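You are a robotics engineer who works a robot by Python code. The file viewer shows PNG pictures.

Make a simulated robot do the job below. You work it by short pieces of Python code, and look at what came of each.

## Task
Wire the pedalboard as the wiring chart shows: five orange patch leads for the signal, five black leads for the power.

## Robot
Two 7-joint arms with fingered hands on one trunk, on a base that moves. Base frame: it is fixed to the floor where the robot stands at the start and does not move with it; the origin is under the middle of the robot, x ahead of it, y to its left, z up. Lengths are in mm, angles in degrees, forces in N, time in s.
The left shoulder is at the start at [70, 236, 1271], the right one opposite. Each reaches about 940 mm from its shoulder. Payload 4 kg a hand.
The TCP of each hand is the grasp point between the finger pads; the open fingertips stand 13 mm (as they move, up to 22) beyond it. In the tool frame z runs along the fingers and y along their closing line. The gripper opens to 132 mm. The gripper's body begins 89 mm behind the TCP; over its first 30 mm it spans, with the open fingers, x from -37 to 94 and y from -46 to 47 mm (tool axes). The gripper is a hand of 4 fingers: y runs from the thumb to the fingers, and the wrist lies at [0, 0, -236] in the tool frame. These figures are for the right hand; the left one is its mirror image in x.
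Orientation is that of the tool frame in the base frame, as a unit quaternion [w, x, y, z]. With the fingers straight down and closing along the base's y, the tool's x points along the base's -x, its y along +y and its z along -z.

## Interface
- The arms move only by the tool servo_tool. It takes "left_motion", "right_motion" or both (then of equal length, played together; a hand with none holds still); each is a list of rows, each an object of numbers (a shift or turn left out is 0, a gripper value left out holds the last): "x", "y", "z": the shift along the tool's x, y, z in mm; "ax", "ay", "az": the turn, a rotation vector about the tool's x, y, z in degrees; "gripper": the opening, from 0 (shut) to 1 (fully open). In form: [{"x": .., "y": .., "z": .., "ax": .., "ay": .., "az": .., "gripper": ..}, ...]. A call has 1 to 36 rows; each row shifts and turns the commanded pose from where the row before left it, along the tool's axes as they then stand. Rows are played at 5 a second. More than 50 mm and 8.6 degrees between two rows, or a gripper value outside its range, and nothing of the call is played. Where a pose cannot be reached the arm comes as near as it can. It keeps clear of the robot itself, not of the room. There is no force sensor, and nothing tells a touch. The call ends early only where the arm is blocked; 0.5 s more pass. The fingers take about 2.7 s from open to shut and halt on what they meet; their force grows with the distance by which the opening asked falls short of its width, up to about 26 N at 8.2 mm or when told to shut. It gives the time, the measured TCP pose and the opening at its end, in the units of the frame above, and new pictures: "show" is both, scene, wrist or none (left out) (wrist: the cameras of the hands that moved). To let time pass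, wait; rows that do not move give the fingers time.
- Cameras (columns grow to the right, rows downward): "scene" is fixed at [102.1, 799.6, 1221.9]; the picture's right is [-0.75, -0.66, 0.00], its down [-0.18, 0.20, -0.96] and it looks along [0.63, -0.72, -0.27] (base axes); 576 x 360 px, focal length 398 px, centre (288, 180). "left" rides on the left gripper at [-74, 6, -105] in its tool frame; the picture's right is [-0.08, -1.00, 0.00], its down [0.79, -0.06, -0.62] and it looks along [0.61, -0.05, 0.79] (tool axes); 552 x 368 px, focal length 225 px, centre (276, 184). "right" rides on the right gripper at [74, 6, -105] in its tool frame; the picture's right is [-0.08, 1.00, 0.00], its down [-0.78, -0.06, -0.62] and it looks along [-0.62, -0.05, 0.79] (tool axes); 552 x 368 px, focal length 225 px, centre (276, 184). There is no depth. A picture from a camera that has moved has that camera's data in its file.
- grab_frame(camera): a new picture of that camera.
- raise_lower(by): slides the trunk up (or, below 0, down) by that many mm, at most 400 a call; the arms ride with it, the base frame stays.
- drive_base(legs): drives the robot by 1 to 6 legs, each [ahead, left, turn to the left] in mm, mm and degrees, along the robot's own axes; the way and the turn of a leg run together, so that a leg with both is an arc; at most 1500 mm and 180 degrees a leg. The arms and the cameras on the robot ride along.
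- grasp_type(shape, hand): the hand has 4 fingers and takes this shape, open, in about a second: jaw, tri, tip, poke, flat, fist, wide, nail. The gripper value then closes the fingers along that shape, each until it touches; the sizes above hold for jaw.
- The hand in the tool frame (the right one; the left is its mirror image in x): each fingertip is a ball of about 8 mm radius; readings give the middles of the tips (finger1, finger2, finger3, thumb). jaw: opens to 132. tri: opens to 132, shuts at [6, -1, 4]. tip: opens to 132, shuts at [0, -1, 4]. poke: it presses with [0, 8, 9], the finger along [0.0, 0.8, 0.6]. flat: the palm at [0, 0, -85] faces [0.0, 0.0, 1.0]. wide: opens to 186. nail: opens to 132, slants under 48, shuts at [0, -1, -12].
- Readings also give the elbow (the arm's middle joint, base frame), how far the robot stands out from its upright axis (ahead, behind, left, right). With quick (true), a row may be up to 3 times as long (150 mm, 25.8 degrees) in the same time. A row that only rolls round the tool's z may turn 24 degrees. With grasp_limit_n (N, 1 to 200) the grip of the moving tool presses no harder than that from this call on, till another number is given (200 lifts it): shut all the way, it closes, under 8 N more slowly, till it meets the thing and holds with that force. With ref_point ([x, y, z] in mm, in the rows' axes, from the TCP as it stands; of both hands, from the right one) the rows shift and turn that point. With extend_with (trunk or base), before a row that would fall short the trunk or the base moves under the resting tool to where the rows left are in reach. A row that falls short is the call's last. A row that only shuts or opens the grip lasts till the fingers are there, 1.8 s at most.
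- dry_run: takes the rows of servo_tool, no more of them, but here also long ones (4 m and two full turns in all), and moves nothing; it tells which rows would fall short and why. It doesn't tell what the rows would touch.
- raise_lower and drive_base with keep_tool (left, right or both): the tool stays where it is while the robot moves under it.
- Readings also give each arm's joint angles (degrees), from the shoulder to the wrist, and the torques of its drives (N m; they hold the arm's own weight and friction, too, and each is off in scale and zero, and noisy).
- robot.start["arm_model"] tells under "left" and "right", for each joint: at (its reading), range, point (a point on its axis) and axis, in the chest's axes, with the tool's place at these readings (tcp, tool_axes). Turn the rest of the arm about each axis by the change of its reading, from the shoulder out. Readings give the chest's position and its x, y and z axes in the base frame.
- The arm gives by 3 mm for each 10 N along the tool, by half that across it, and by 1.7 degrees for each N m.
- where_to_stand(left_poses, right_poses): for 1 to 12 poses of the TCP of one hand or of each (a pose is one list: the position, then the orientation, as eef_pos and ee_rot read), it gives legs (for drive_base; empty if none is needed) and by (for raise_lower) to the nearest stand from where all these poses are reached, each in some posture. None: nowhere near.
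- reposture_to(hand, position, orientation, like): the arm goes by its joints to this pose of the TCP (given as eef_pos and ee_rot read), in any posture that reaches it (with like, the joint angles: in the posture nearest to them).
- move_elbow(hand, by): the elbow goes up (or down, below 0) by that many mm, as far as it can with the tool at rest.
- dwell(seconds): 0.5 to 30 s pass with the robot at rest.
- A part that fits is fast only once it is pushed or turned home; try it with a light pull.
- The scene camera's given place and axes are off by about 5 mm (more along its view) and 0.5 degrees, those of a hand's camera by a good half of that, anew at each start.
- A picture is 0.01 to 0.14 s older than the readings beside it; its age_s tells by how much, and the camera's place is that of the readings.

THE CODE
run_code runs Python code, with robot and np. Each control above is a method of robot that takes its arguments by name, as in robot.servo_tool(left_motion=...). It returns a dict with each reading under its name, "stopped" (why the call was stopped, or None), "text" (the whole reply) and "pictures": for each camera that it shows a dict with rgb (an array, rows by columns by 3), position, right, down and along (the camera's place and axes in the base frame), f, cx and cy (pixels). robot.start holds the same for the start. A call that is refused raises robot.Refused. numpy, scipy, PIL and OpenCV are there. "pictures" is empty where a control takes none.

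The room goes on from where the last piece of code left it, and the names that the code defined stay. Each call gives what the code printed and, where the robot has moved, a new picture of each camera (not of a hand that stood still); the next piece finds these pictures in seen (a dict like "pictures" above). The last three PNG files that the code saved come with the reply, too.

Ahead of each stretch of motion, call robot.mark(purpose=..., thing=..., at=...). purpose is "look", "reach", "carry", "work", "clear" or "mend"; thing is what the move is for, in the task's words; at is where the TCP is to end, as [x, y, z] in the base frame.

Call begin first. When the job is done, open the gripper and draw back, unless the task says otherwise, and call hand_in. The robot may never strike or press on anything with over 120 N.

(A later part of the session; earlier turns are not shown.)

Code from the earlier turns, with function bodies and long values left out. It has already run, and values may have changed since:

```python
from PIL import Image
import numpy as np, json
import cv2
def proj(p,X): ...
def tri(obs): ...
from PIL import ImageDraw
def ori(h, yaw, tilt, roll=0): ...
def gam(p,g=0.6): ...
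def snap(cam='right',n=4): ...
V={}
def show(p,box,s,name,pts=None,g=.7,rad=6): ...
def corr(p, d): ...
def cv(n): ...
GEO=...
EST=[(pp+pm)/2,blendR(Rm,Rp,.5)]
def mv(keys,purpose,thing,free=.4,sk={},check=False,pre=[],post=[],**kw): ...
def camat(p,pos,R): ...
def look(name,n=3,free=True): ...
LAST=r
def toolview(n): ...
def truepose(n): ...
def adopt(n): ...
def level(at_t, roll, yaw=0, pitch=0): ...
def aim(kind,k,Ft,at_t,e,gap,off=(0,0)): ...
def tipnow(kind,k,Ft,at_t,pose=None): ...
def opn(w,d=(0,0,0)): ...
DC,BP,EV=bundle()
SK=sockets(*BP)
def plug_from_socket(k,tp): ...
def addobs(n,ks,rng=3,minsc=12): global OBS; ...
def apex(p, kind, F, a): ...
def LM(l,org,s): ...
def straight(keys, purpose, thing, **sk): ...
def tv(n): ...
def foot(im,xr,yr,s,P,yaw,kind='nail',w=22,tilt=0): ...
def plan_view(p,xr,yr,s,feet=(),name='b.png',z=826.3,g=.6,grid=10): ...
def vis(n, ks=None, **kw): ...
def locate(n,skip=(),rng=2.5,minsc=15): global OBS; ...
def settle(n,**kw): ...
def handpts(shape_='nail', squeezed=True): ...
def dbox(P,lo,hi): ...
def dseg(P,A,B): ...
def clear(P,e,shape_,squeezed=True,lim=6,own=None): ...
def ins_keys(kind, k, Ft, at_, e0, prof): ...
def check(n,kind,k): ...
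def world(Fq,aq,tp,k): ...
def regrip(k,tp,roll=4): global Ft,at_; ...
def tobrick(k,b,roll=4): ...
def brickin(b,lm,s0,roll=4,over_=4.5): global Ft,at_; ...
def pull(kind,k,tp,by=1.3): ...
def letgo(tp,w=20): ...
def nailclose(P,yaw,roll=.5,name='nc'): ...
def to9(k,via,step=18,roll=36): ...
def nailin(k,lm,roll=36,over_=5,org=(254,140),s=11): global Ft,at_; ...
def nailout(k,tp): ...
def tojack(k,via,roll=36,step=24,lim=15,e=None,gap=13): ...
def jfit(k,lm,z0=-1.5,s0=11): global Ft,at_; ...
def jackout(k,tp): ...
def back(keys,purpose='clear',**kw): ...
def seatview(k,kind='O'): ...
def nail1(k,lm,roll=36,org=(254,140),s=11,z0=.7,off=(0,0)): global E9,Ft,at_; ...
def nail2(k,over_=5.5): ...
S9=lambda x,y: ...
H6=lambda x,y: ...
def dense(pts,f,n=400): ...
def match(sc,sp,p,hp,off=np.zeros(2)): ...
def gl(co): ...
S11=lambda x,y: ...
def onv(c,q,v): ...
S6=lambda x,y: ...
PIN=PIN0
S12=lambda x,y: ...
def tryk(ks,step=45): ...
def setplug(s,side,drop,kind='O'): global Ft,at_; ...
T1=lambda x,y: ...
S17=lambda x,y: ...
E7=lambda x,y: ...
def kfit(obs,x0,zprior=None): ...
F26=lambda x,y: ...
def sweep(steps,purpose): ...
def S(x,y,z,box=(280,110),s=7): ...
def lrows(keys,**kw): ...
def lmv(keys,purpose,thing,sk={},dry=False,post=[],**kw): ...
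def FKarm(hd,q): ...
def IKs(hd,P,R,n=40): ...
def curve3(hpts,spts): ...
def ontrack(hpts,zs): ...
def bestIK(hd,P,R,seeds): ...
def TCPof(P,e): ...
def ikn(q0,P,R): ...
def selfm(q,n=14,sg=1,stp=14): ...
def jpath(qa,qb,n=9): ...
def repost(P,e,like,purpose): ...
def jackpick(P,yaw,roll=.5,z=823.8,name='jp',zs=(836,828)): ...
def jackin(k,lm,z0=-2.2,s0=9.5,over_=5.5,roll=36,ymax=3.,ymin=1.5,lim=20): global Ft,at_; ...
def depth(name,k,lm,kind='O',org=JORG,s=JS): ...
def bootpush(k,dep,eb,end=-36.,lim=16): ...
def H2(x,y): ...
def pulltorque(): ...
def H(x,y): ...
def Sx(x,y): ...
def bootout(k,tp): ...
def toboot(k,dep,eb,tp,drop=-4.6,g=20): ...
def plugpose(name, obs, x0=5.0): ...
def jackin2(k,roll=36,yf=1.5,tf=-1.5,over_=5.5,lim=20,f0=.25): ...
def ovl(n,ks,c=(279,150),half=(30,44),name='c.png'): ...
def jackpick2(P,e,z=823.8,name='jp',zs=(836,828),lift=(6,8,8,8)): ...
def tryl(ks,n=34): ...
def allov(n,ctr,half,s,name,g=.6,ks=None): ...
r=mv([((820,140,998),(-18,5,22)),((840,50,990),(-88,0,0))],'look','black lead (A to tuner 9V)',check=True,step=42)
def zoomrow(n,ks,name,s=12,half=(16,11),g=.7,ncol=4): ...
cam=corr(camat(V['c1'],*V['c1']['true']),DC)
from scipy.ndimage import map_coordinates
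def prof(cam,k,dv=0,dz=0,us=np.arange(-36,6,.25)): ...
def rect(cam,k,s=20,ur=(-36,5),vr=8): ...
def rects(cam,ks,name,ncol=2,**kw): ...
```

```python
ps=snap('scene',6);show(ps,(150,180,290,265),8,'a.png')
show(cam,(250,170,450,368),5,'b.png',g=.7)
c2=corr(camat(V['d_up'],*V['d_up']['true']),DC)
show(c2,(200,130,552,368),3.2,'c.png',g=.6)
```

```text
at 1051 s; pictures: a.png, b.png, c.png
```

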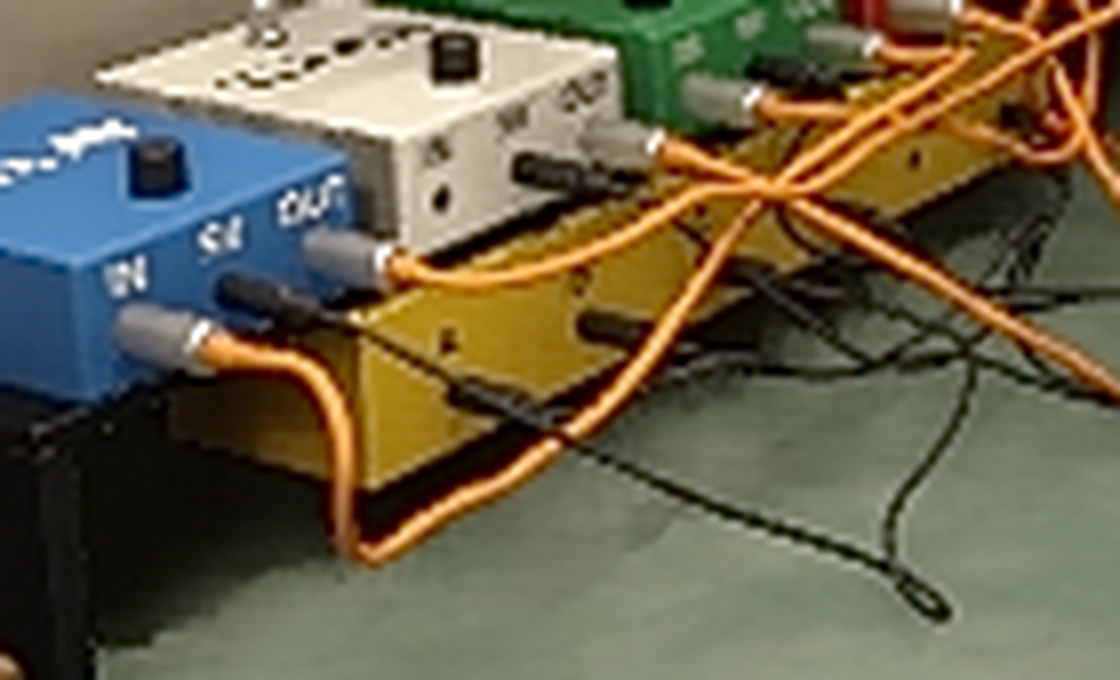

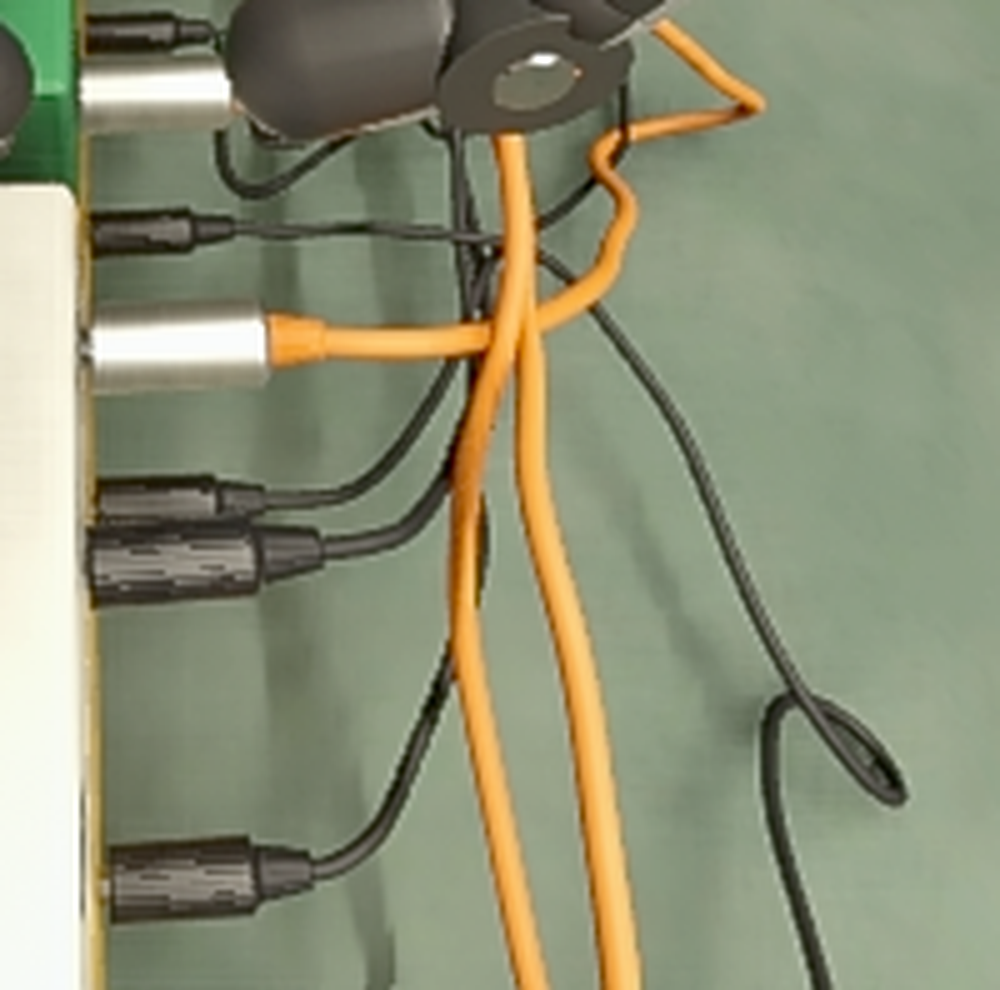

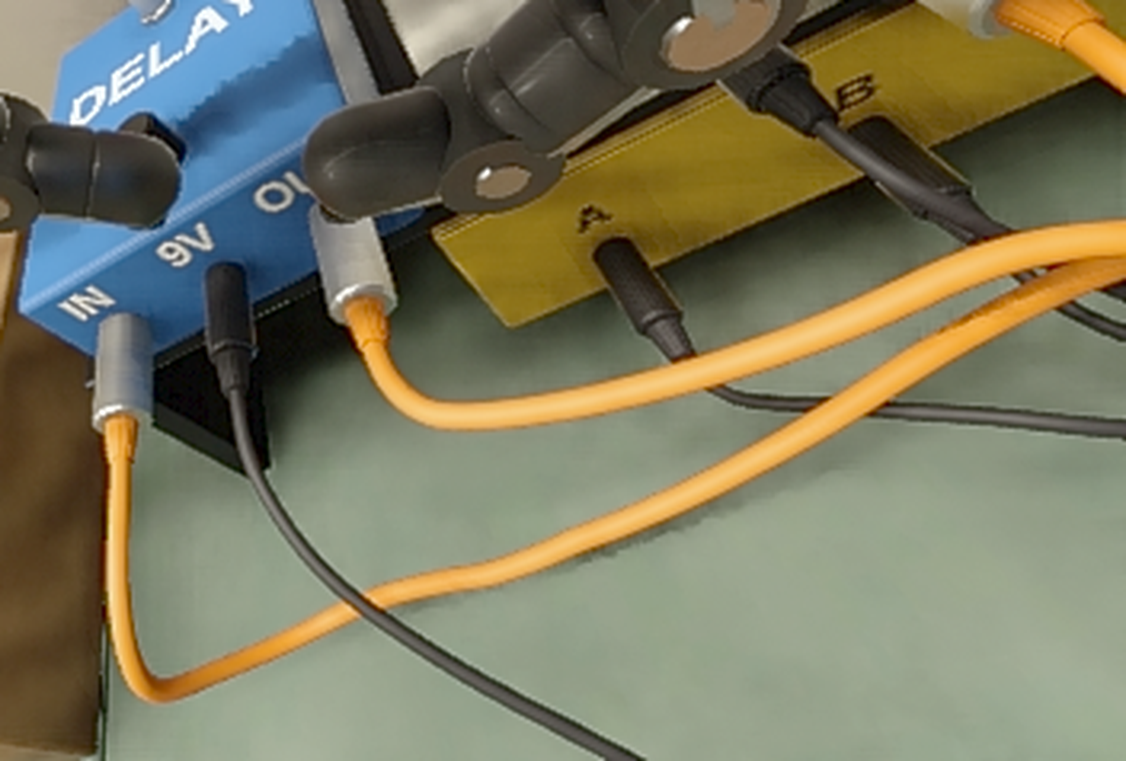

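```python
def poly3(p1,L1,p2,L2):
    L2=np.array(L2,float);s=np.r_[0,np.cumsum(np.linalg.norm(np.diff(L2,axis=0),axis=1))];t=np.linspace(0,s[-1],300);D=np.c_[np.interp(t,s,L2[:,0]),np.interp(t,s,L2[:,1])];out=[]
    for q in L1:
        best=min((tri([(p1,*q),(p2,*d)]) for d in D),key=lambda x:x[1][0]+1e3*(not 640<x[0][0]<835));out.append(np.r_[best[0],best[1][0]])
    return np.array(out)
S_=lambda l:np.array(l)/8+[150,180];D_=lambda l:np.array(l)/3.2+[200,130];C_=lambda l:np.array(l)/5+[250,170]
o4s=S_([(400,268),(470,281),(550,268),(630,235),(700,195),(770,188),(830,175),(900,135),(1000,80)]);o0s=S_([(225,350),(290,362),(335,410),(347,480),(360,555),(450,500),(540,455),(600,410),(660,340),(710,270),(760,205),(830,140),(900,105),(965,55)]);k0s=S_([(320,318),(400,365),(480,405),(570,442),(700,497),(820,545),(900,575),(945,610)])
o4d=D_([(375,350),(400,395),(450,415),(540,407),(650,385),(760,358),(880,305),(980,258),(1100,238)]);o0d=D_([(120,470),(118,560),(125,650),(160,690),(260,645),(380,597),(500,570),(650,512),(780,445),(900,370),(1000,310),(1100,275)]);k0d=D_([(235,395),(250,465),(290,540),(360,603),(450,660),(560,720),(630,757)])
o4c=C_([(622,985),(605,800),(575,620),(535,490),(528,350),(515,220),(510,140)]);o0c=C_([(533,985),(495,800),(463,650),(462,520),(485,410),(512,320)])
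for n,a_,b_ in (('O4',o4d,o4s),('O0',o0d,o0s),('K0',k0d,k0s)):print(n,np.round(poly3(c2,a_,ps,b_)).astype(int).tolist())
for n,a_,b_ in (('O4c',o4c,o4s),('O0c',o0c,o0s)):print(n,np.round(poly3(cam,a_,ps,b_)).astype(int).tolist())
for n,a_,b_ in (('O4cd',o4c,o4d),('O0cd',o0c,o0d)):print(n,np.round(poly3(cam,a_,c2,b_)).astype(int).tolist())
```

```text
O4 [[809, 165, 923, 0], [799, 163, 922, 0], [791, 155, 923, 0], [788, 141, 922, 0], [784, 125, 923, 0], [781, 110, 925, 0], [782, 95, 925, 0], [783, 82, 925, 0], [781, 71, 923, 0]]
O0 [[809, 231, 923, 0], [791, 233, 921, 0], [777, 237, 913, 0], [772, 240, 899, 0], [781, 228, 876, 0], [784, 197, 873, 0], [781, 169, 875, 0], [782, 137, 877, 0], [783, 111, 885, 0], [786, 91, 892, 0], [787, 76, 899, 0], [783, 68, 908, 0]]
K0 [[816, 200, 920, 0], [801, 201, 917, 0], [787, 197, 910, 0], [775, 189, 902, 0], [765, 178, 893, 0], [755, 165, 883, 0], [749, 157, 877, 0]]
O4c [[787, 129, 921, 0], [784, 112, 923, 0], [783, 91, 925, 0], [783, 74, 923, 0], [777, 51, 920, 0], [773, 27, 919, 0], [771, 11, 921, 0]]
O0c [[785, 130, 876, 0], [787, 108, 882, 0], [789, 88, 890, 0], [788, 71, 900, 0], [784, 57, 912, 0], [779, 46, 920, 0]]
O4cd [[786, 129, 919, 0], [783, 111, 920, 0], [783, 91, 924, 0], [782, 73, 922, 0], [781, 63, 926, 8], [781, 57, 936, 18], [781, 56, 946, 24]]
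O0cd [[784, 130, 874, 0], [786, 108, 880, 0], [788, 87, 887, 0], [787, 70, 898, 0], [783, 62, 908, 6], [780, 60, 921, 12]]
at 1051 s; pictures: none, as the robot has not moved
```

```python
TH2='orange patch lead (tuner out to fuzz in)'
r=mv([((800,52,1003),(0,0,0)),((752,50,985),(90,0,0))],'mend',TH2,check=True,step=44,g=92/132,gspan=(0,.6))
if r is not None:
    print(r['right_fingertips'])
    p=look('t0',5,free=False);locate('t0')
    allov('t0',(380,175),(90,90),4.5,'b.png')
```

```text
t 1056.0 | pinch [751.91  50.95 985.6 ] meas-cmd [-0.08  0.95  0.6 ] ypr [90.2   0.07 -0.09] d [ 0.2   0.07 -0.09] w 91.4 | q [98, 36, -127, 95, -57, 4, -11] tq [18.56, -0.79, 7.44, -0.95, -0.14, 0.18, 0.06]
[[22.7, 102.8, -12.4], [-0.4, 54.5, 5.7], [-22.8, 100.8, -10.4], [-0.2, -55.3, 3.7]]
sockets [] worst px None | true-cmd [0.48 1.02 0.87]
box (290, 85, 470, 265) s 4.5
at 1056 s; pictures: scene, right, b.png
```

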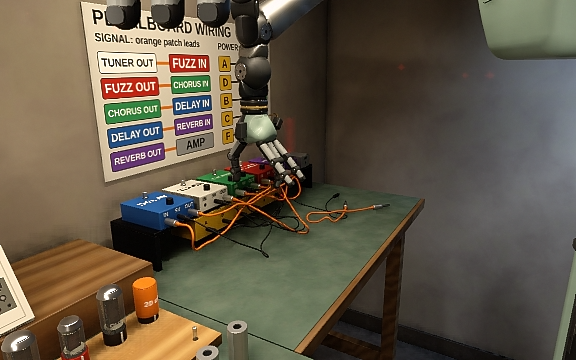

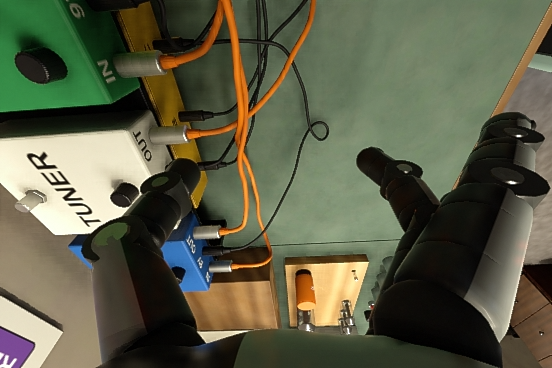

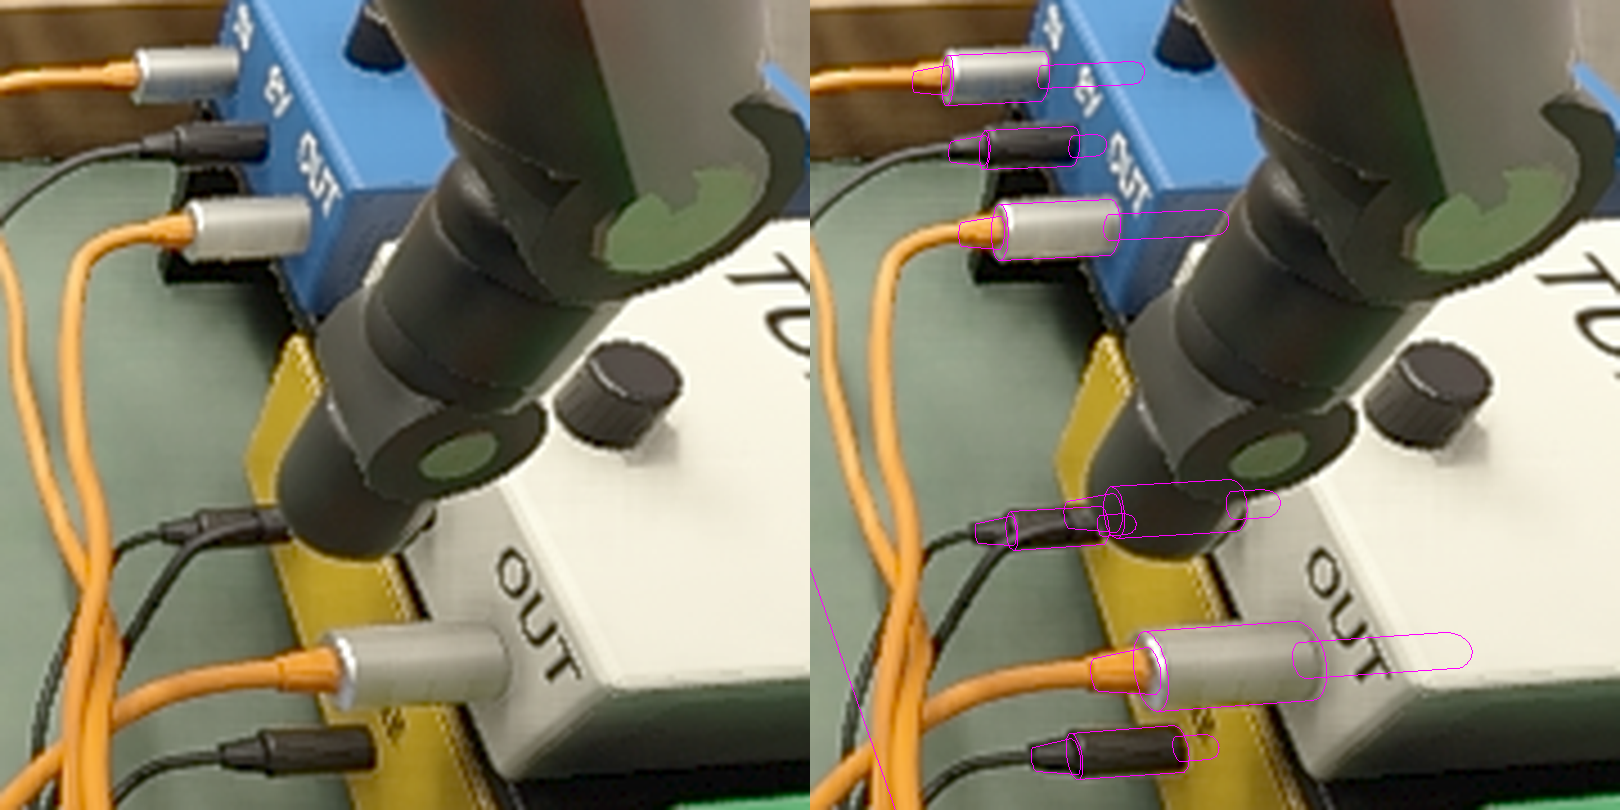

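```python
settle('t0')
THB=np.array([-.2,-55.3,3.7])
def tkey(T,e):
    R=ori('right',*e);return (np.array(T,float)-R@THB+R@PIN,e)
def thumbat(pose=None):
    p,R=pose or EST;return p+R@THB
e9=(90,0,0);print(thumbat(),SK['tunO'])
v0=SK['tunO'][1];z0=SK['tunO'][2]
r=straight([tkey((806.5,v0,962),e9),tkey((807,v0,947),e9),tkey((807.5,v0,938),e9),tkey((808,v0,z0+12.4),e9)],'mend',TH2)
p=look('t1',5,free=False);locate('t1');print(thumbat(V['t1']['true']))
allov('t1',SK['tunO']-[25,0,0],(60,45),7,'b.png')
```

```text
sockets [] worst px None | true-cmd [0.48 1.02 0.87]
[806.76  51.83 974.63] [848.71  50.22 921.36]
t 1057.2 | pinch [753.16  50.58 943.  ] meas-cmd [-0.53  0.59 -2.26] ypr [90.12  0.23 -0.1 ] d [ 0.12  0.23 -0.1 ] w 91.5 | q [92, 35, -124, 91, -57, 1, -14] tq [18.89, 0.81, 6.55, -0.06, -0.1, 0.11, 0.15]
sockets [] worst px None | true-cmd [-0.21  0.71 -1.56]
[807.79  51.05 932.31]
box (327, 158, 447, 248) s 7
at 1057 s; pictures: scene, right, b.png
```

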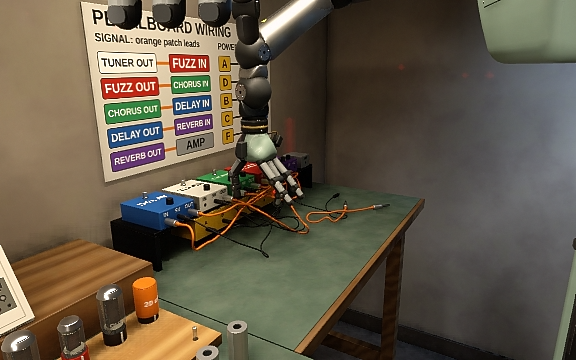

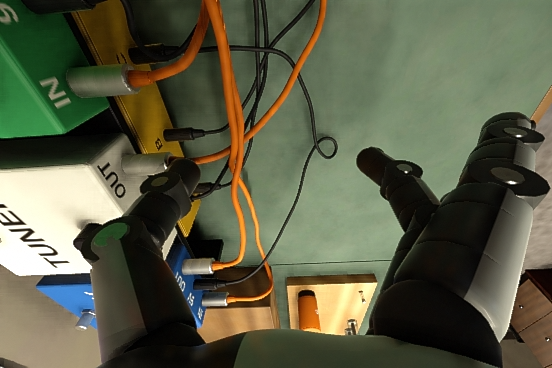

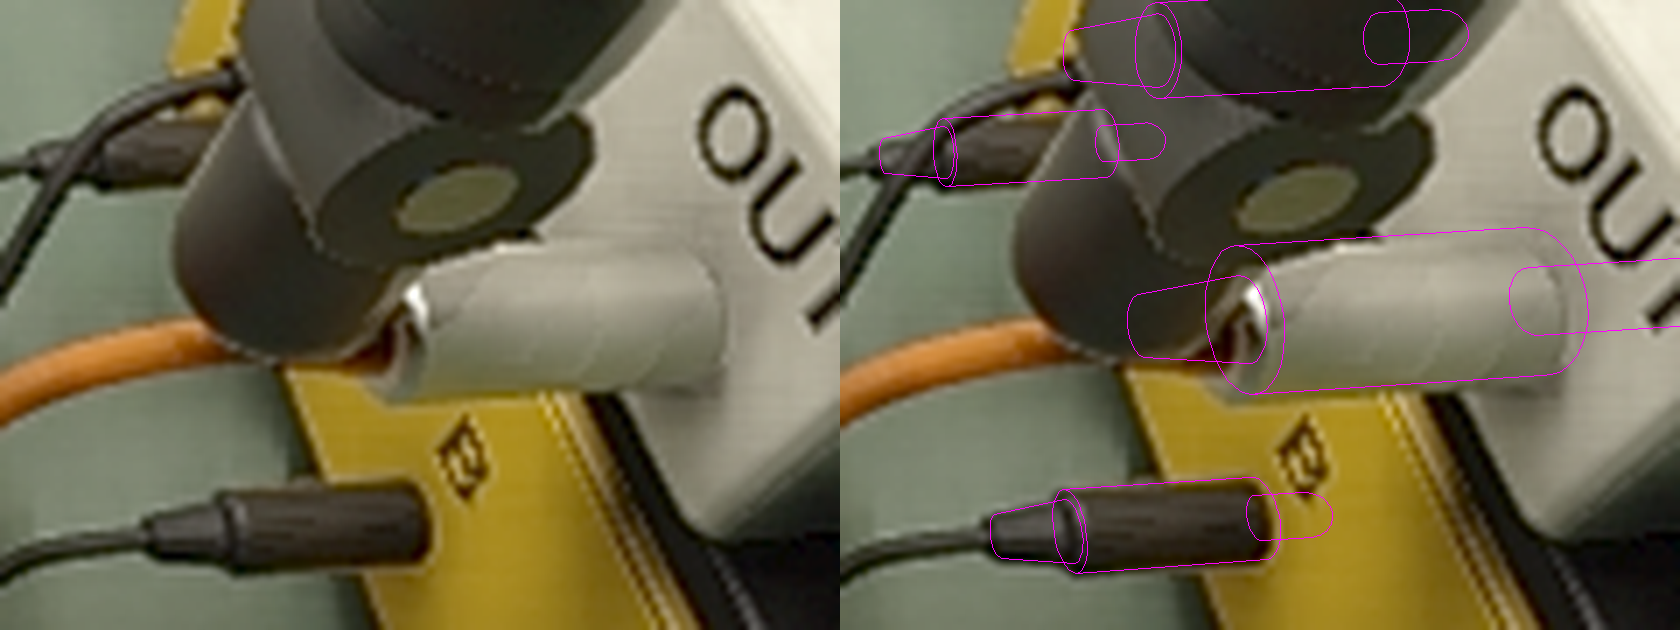

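```python
r=straight([tkey((u,v0,z0+12.4),e9) for u in (811,814,817,819.5,819.5)],'mend',TH2)
p=look('t2',5,free=False);locate('t2');print(thumbat(V['t2']['true']),r['right_fingertips'])
allov('t2',SK['tunO']-[25,0,0],(60,45),7,'b.png')
```

```text
t 1058.7 | pinch [762.63  49.87 945.5 ] meas-cmd [-2.59 -0.12  0.24] ypr [90.03  0.18  0.15] d [0.03 0.18 0.15] w 90.0 | q [92, 35, -124, 89, -57, 2, -15] tq [20.74, 0.47, 7.65, -2.75, 0.33, -1.13, -0.01]
sockets ['tunI'] worst px 0.06 | true-cmd [-2.4  -0.1   0.29]
[817.09  50.19 933.92] [[22.7, 102.8, -12.4], [-0.4, 54.5, 5.7], [-22.8, 100.8, -10.4], [-1.0, -52.4, 2.2]]
box (312, 159, 432, 249) s 7
at 1059 s; pictures: scene, right, b.png
```

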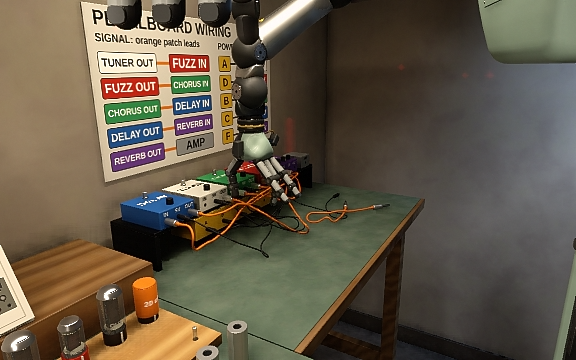

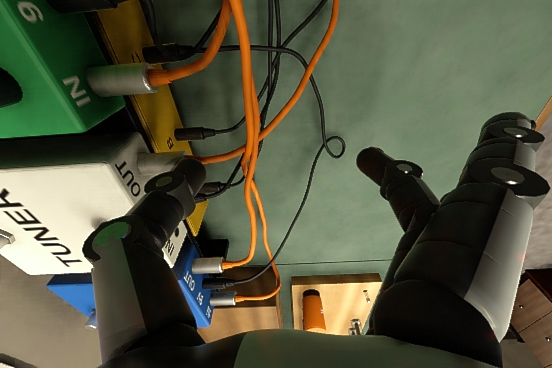

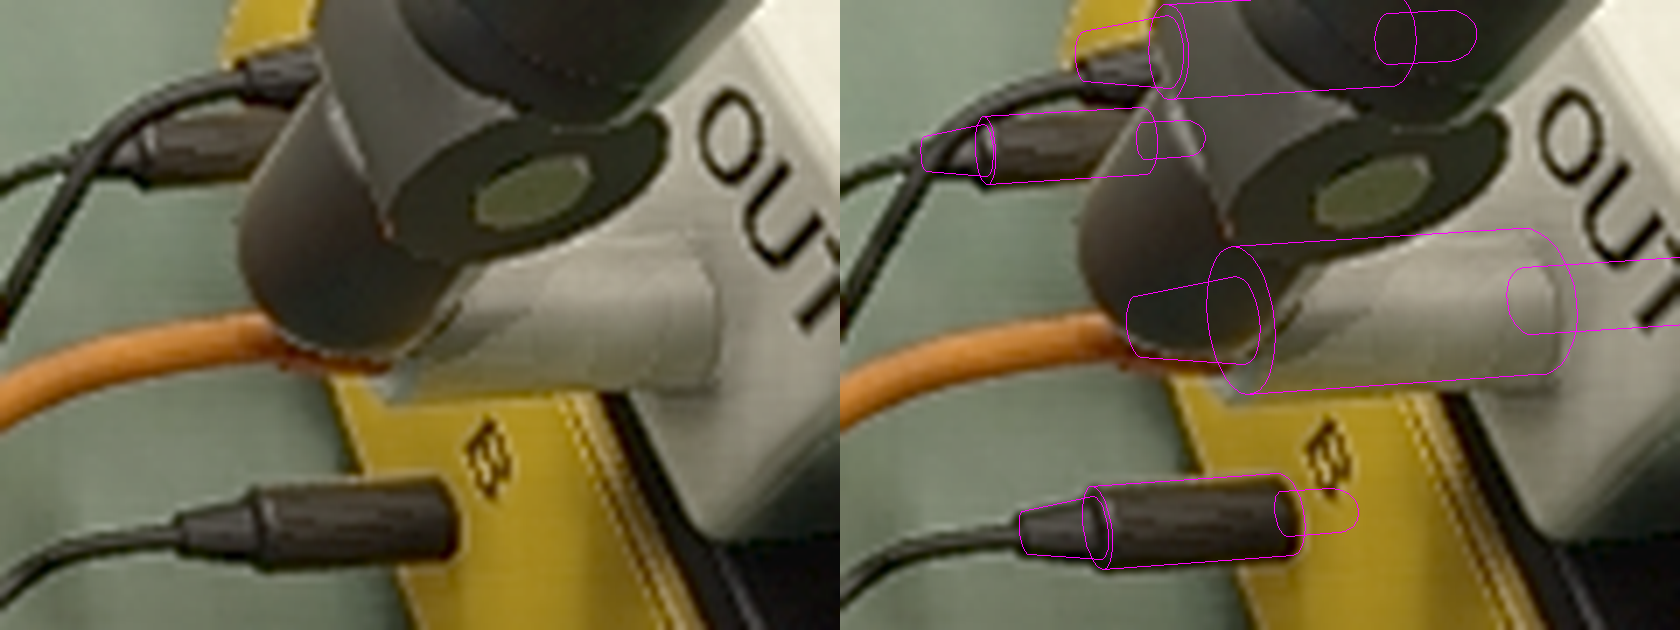

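```python
r=straight([tkey((u,v0,z0+12.6),e9) for u in (821.5,823.5,823.5)],'mend',TH2)
p=look('t3',5,free=False);locate('t3');print(thumbat(V['t3']['true']),r['right_fingertips'])
allov('t3',SK['tunO']-[25,0,0],(60,45),7,'b.png')
```

```text
t 1059.8 | pinch [763.64  49.8  945.8 ] meas-cmd [-5.59 -0.21  0.34] ypr [90.12  0.02  0.16] d [0.12 0.02 0.16] w 91.2 | q [92, 35, -124, 88, -57, 3, -15] tq [22.53, 1.93, 7.85, -4.89, 1.1, -2.73, 0.01]
sockets ['tunI'] worst px 0.03 | true-cmd [-5.61 -0.03  0.47]
[817.88  50.28 934.24] [[22.7, 102.8, -12.4], [-0.4, 54.5, 5.7], [-22.8, 100.8, -10.4], [-0.8, -50.4, 3.7]]
box (311, 159, 431, 249) s 7
at 1060 s; pictures: scene, b.png
```

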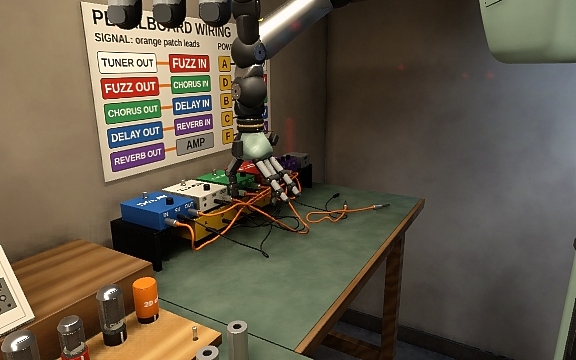

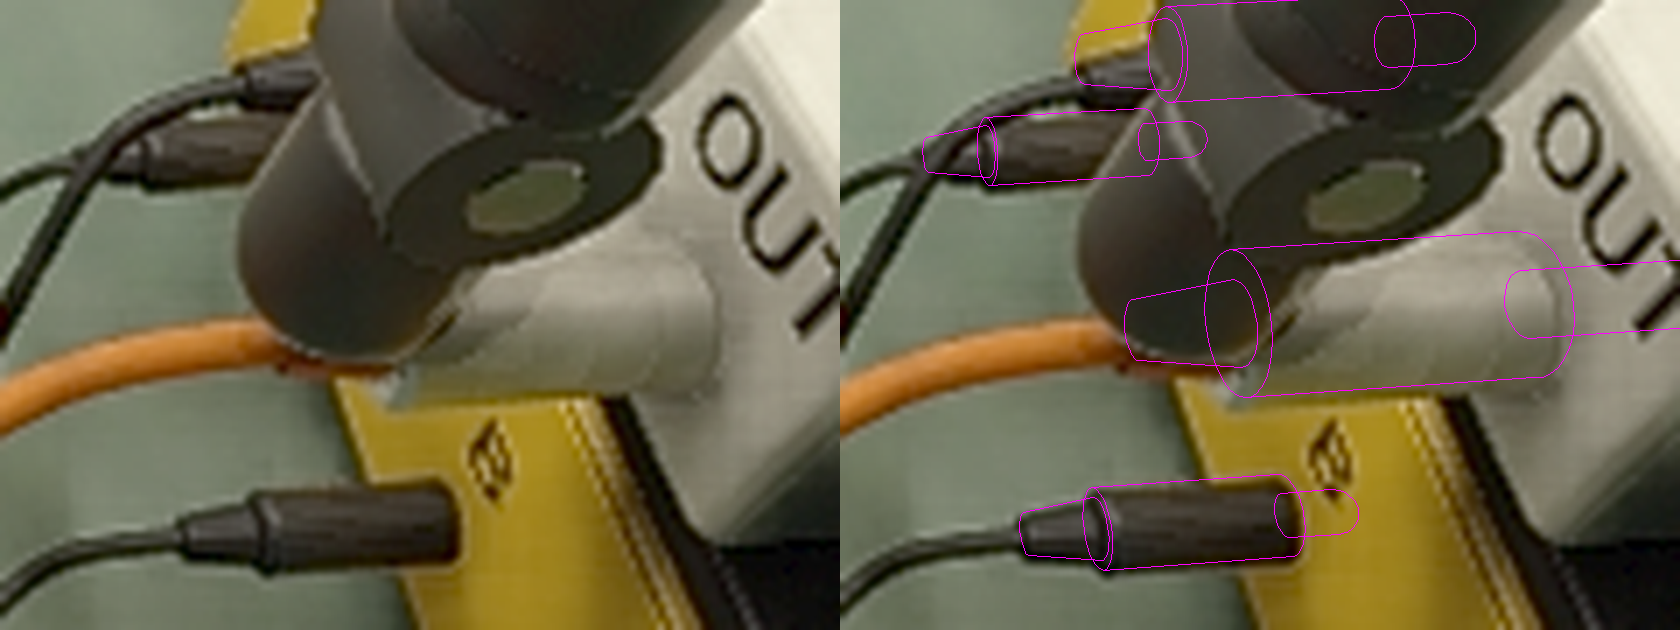

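```python
r=straight([tkey((u,v0,z0+12.6),e9) for u in (826,828.5,830,830)],'mend',TH2)
p=look('t4',5,free=False);locate('t4');print(thumbat(V['t4']['true']),r['right_fingertips'])
allov('t4',SK['tunO']-[25,0,0],(60,45),7,'b.png')
```

```text
t 1061.1 | pinch [765.42  50.5  946.39] meas-cmd [-10.33   0.46   0.94] ypr [90.28 -0.13  0.34] d [ 0.28 -0.13  0.34] w 91.8 | q [92, 34, -124, 87, -57, 4, -16] tq [25.24, 3.16, 8.02, -8.52, 2.02, -4.9, 0.02]
sockets ['tunI'] worst px 0.06 | true-cmd [-10.16   0.01   1.55]
[819.82  50.43 935.12] [[22.7, 102.8, -12.4], [-0.4, 54.5, 5.7], [-22.8, 100.8, -10.4], [-0.2, -49.6, 3.7]]
box (307, 161, 427, 251) s 7
at 1061 s; pictures: scene, b.png
```

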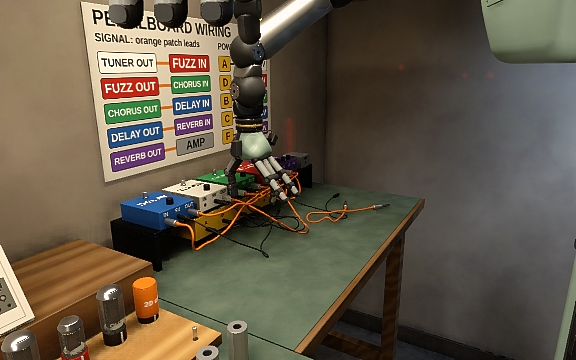

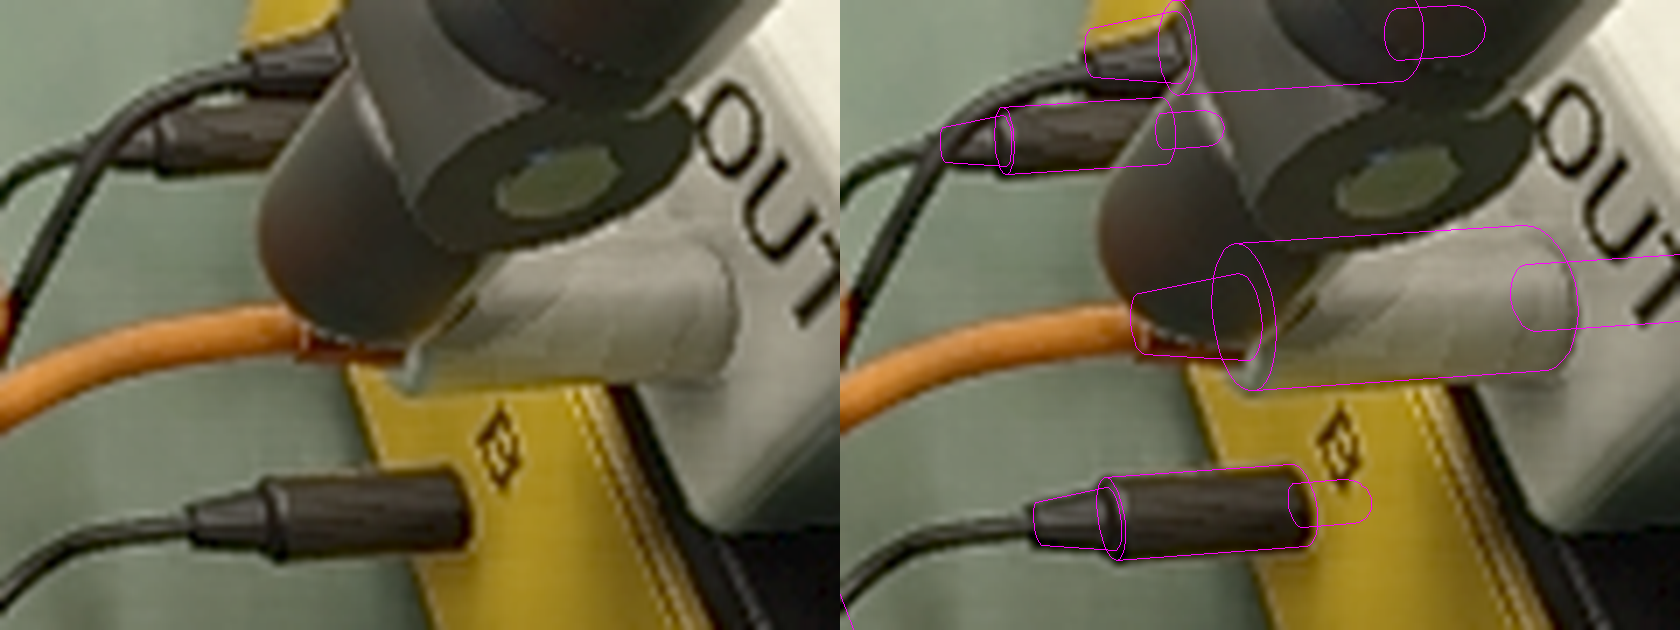

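```python
TH3='black lead (A to tuner 9V)'
vA,zA=SK['A'][1],SK['A'][2]
r=straight([tkey((818,v0,z0+13),e9),tkey((808,v0,z0+14),e9),tkey((804,v0+4,952),e9)],'clear',TH2)
r=mv([tkey((803,100,958),e9),tkey((802.5,124,940),e9),tkey((802,125,890),e9)],'mend',TH3,check=True,step=26,blend=14,free=.3)
p=look('t5',5,free=False);locate('t5');print(thumbat(V['t5']['true']),LAST['right_fingertips'])
allov('t5',SK['A']-[30,0,-8],(60,45),7,'b.png')
```

```text
t 1062.8 | pinch [749.29  53.09 961.1 ] meas-cmd [-0.42 -0.92 -2.4 ] ypr [90.12  0.09  0.07] d [0.12 0.09 0.07] w 92.9 | q [93, 36, -122, 93, -59, 1, -12] tq [19.2, -0.12, 7.71, -0.37, -0.01, 0.04, 0.06]
t 1065.2 | pinch [748.51 125.57 899.6 ] meas-cmd [ 0.79  0.78 -1.9 ] ypr [90.12  0.09  0.07] d [0.12 0.09 0.07] w 92.6 | q [86, 23, -122, 80, -55, 2, -11] tq [21.32, 0.7, 7.07, -0.75, -0.09, 0.15, 0.01]
sockets ['tunI'] worst px 0.02 | true-cmd [ 0.38  1.62 -1.42]
[802.62 126.93 887.94] [[22.7, 102.8, -12.4], [-0.4, 54.5, 5.7], [-22.8, 100.8, -10.4], [-0.1, -56.6, 4.4]]
box (330, 175, 450, 265) s 7
at 1065 s; pictures: scene, right, b.png
```

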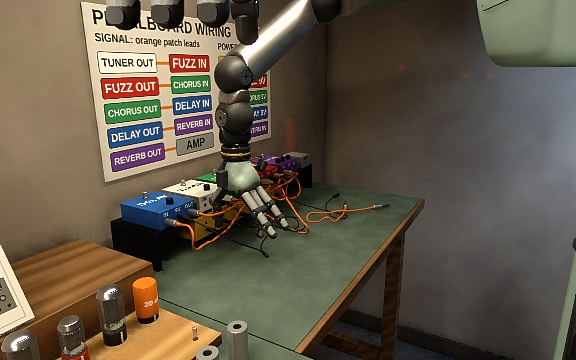

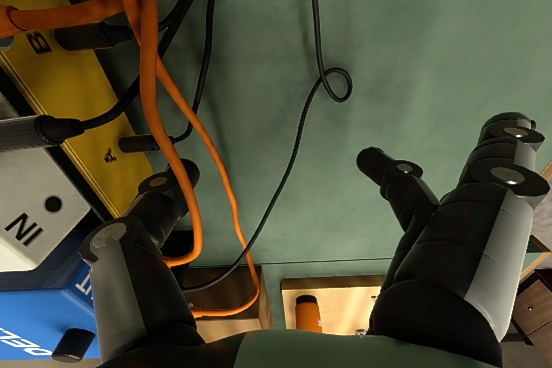

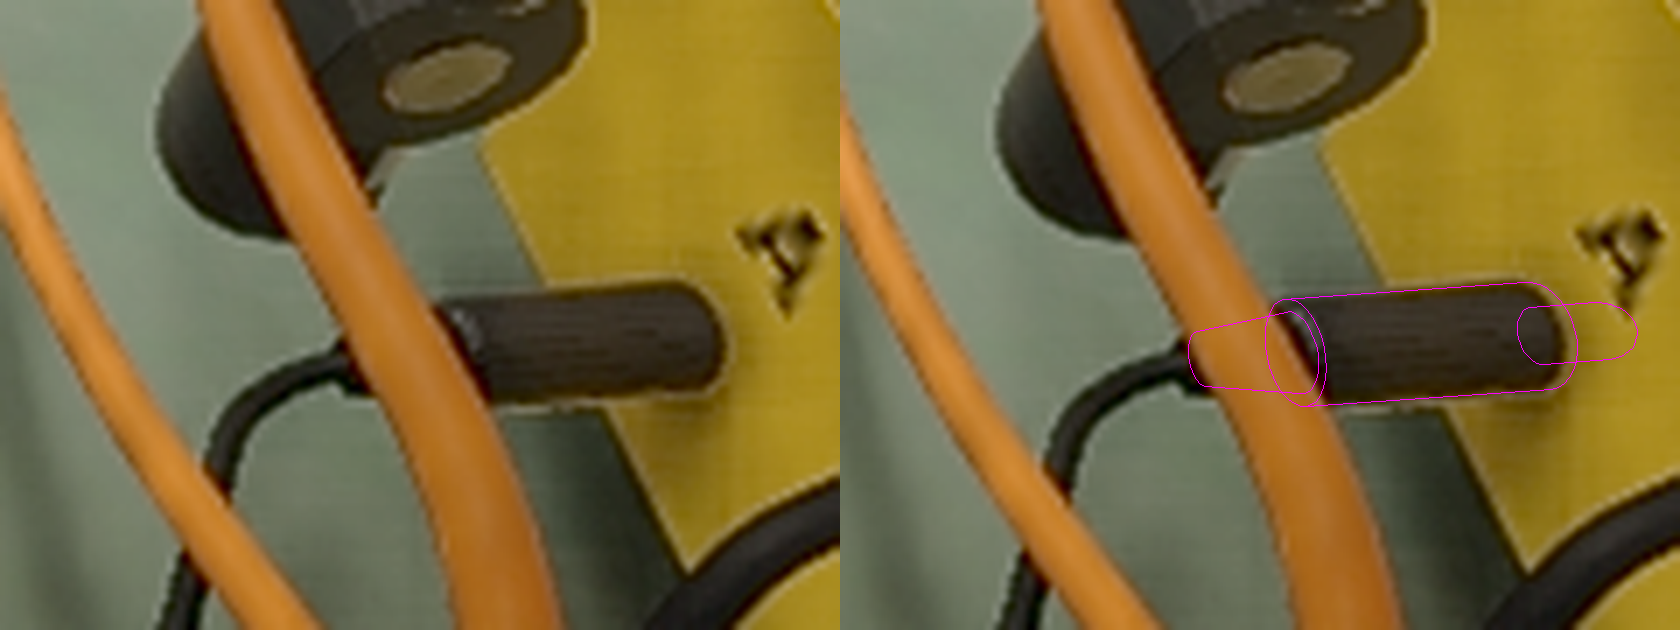

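```python
settle('t5');THB=np.array([-.1,-56.2,4.2])
r=straight([tkey((801,125,876),e9),tkey((800.5,124,865),e9),tkey((802,vA+2.5,zA+.3),e9),tkey((805,vA+2,zA+.3),e9),tkey((808,vA+2,zA+.3),e9),tkey((811,vA+2,zA+.3),e9)],'mend',TH3)
p=look('t6',5,free=False);locate('t6');print(thumbat(V['t6']['true']),LAST['right_fingertips'])
allov('t6',SK['A']-[30,0,-8],(60,45),7,'b.png')
```

```text
sockets ['tunI'] worst px 0.02 | true-cmd [ 0.38  1.62 -1.42]
t 1066.9 | pinch [754.19 115.93 874.9 ] meas-cmd [-1.65 -3.24 -0.69] ypr [90.03 -0.06  0.25] d [ 0.03 -0.06  0.25] w 90.4 | q [83, 22, -123, 75, -53, 2, -13] tq [22.62, 1.6, 6.98, -3.05, 0.22, -1.1, 0.04]
sockets ['tunI'] worst px 0.04 | true-cmd [-2.1  -1.47  0.57]
[808.89 117.89 863.9 ] [[22.7, 102.8, -12.4], [-0.4, 54.5, 5.7], [-22.8, 100.8, -10.4], [-0.1, -50.1, 4.1]]
box (331, 141, 451, 231) s 7
at 1067 s; pictures: scene, right, b.png
```

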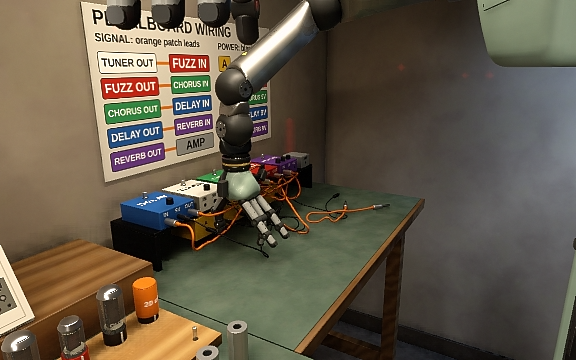

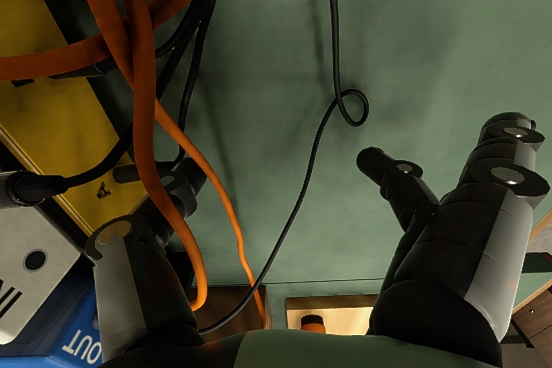

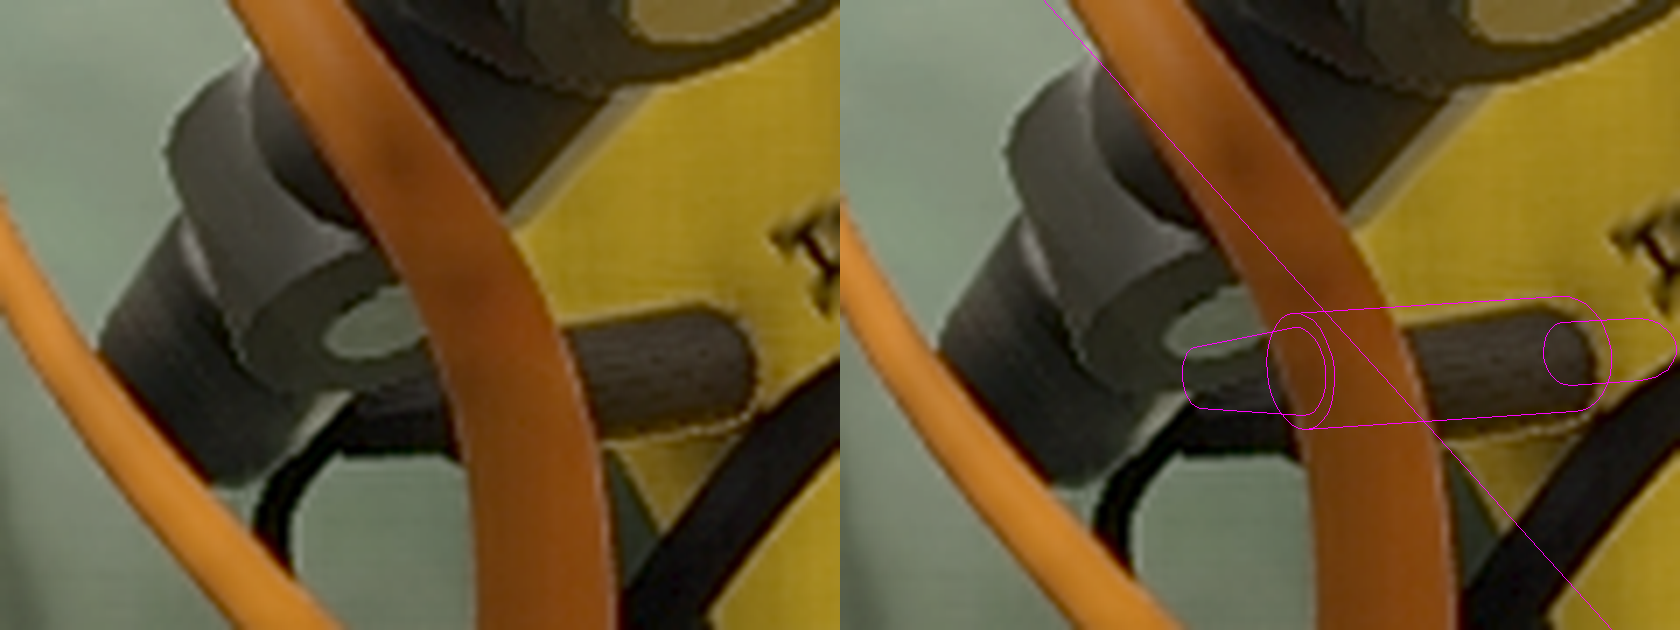

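```python
r=straight([tkey((811.5,vA+4,zA+.6),e9),tkey((812,vA+6,zA+.8),e9)],'mend',TH3)
p=look('t7',5,free=False);locate('t7');print(thumbat(V['t7']['true']),LAST['right_fingertips'])
allov('t7',SK['A']-[30,0,-8],(60,45),7,'b.png',ks=['A'])
```

```text
t 1067.8 | pinch [753.6  118.99 875.89] meas-cmd [-3.27 -4.17 -0.19] ypr [90.12  0.05  0.48] d [0.12 0.05 0.48] w 91.2 | q [83, 22, -123, 75, -54, 3, -13] tq [23.76, 2.37, 6.95, -3.27, 0.49, -1.78, -0.01]
sockets ['tunI'] worst px 0.02 | true-cmd [-3.75 -2.63  0.49]
[808.21 120.74 864.12] [[22.7, 102.8, -12.4], [-0.4, 54.5, 5.7], [-22.8, 100.8, -10.4], [0.6, -54.4, 2.7]]
box (334, 145, 454, 235) s 7
at 1068 s; pictures: scene, b.png
```

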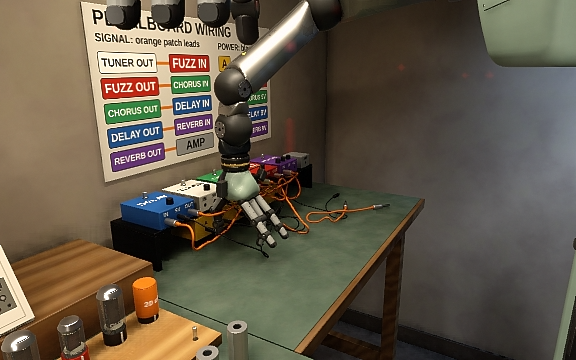

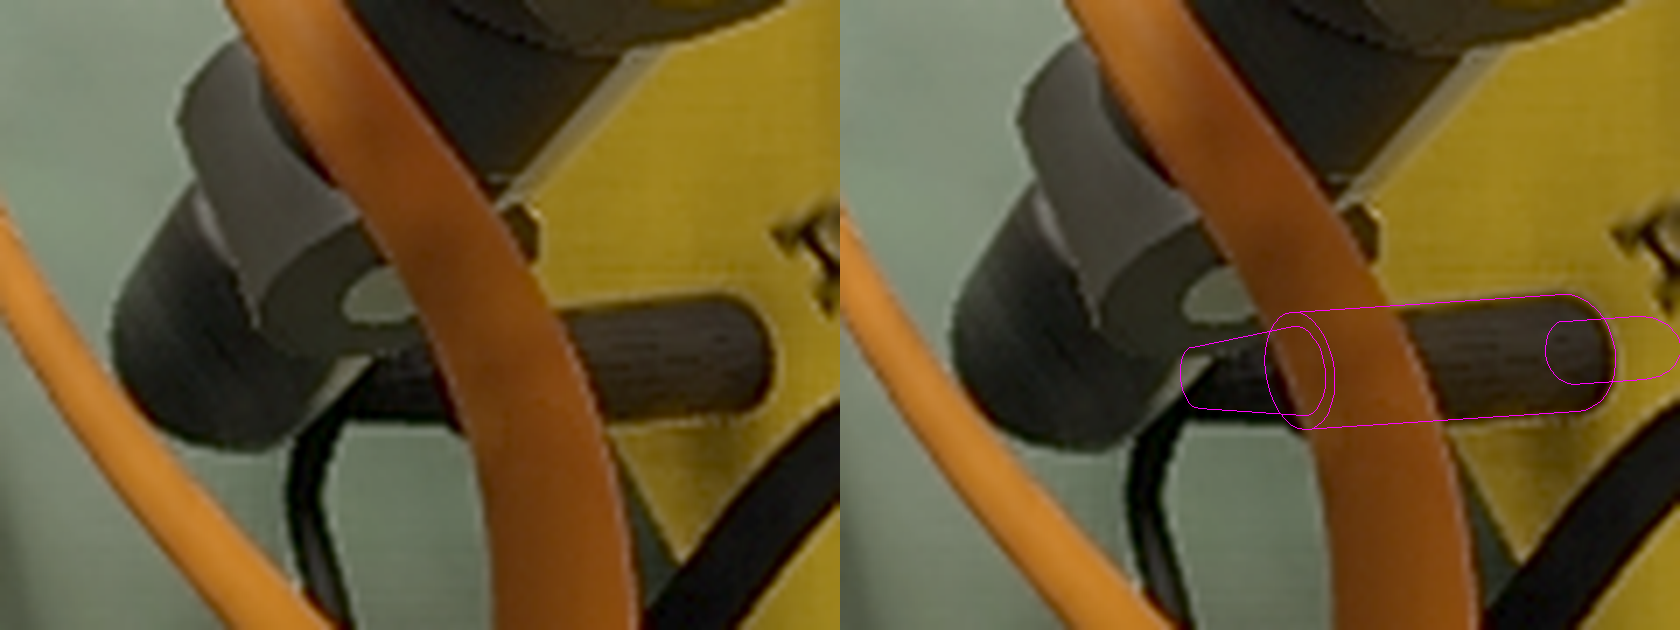

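```python
r=straight([tkey((814.5,vA+6.8,zA+.9),e9),tkey((817,vA+7.2,zA+1),e9),tkey((817,vA+7.2,zA+1),e9)],'mend',TH3)
p=look('t8',5,free=False);locate('t8');print(thumbat(V['t8']['true']),LAST['right_fingertips'])
allov('t8',SK['A']-[30,0,-8],(60,45),7,'b.png',ks=['A'])
```

```text
t 1068.9 | pinch [754.46 120.27 876.89] meas-cmd [-7.41 -4.11  0.61] ypr [90.12 -0.11  0.5 ] d [ 0.12 -0.11  0.5 ] w 91.8 | q [83, 22, -123, 74, -54, 3, -14] tq [26.05, 4.32, 6.77, -5.59, 1.1, -2.96, -0.06]
sockets ['tunI'] worst px 0.0 | true-cmd [-7.   -3.15  1.56]
[809.97 121.39 865.39] [[22.7, 102.8, -12.4], [-0.4, 54.5, 5.7], [-22.8, 100.8, -10.4], [0.5, -52.9, 4.1]]
box (331, 148, 451, 238) s 7
at 1069 s; pictures: scene, b.png
```

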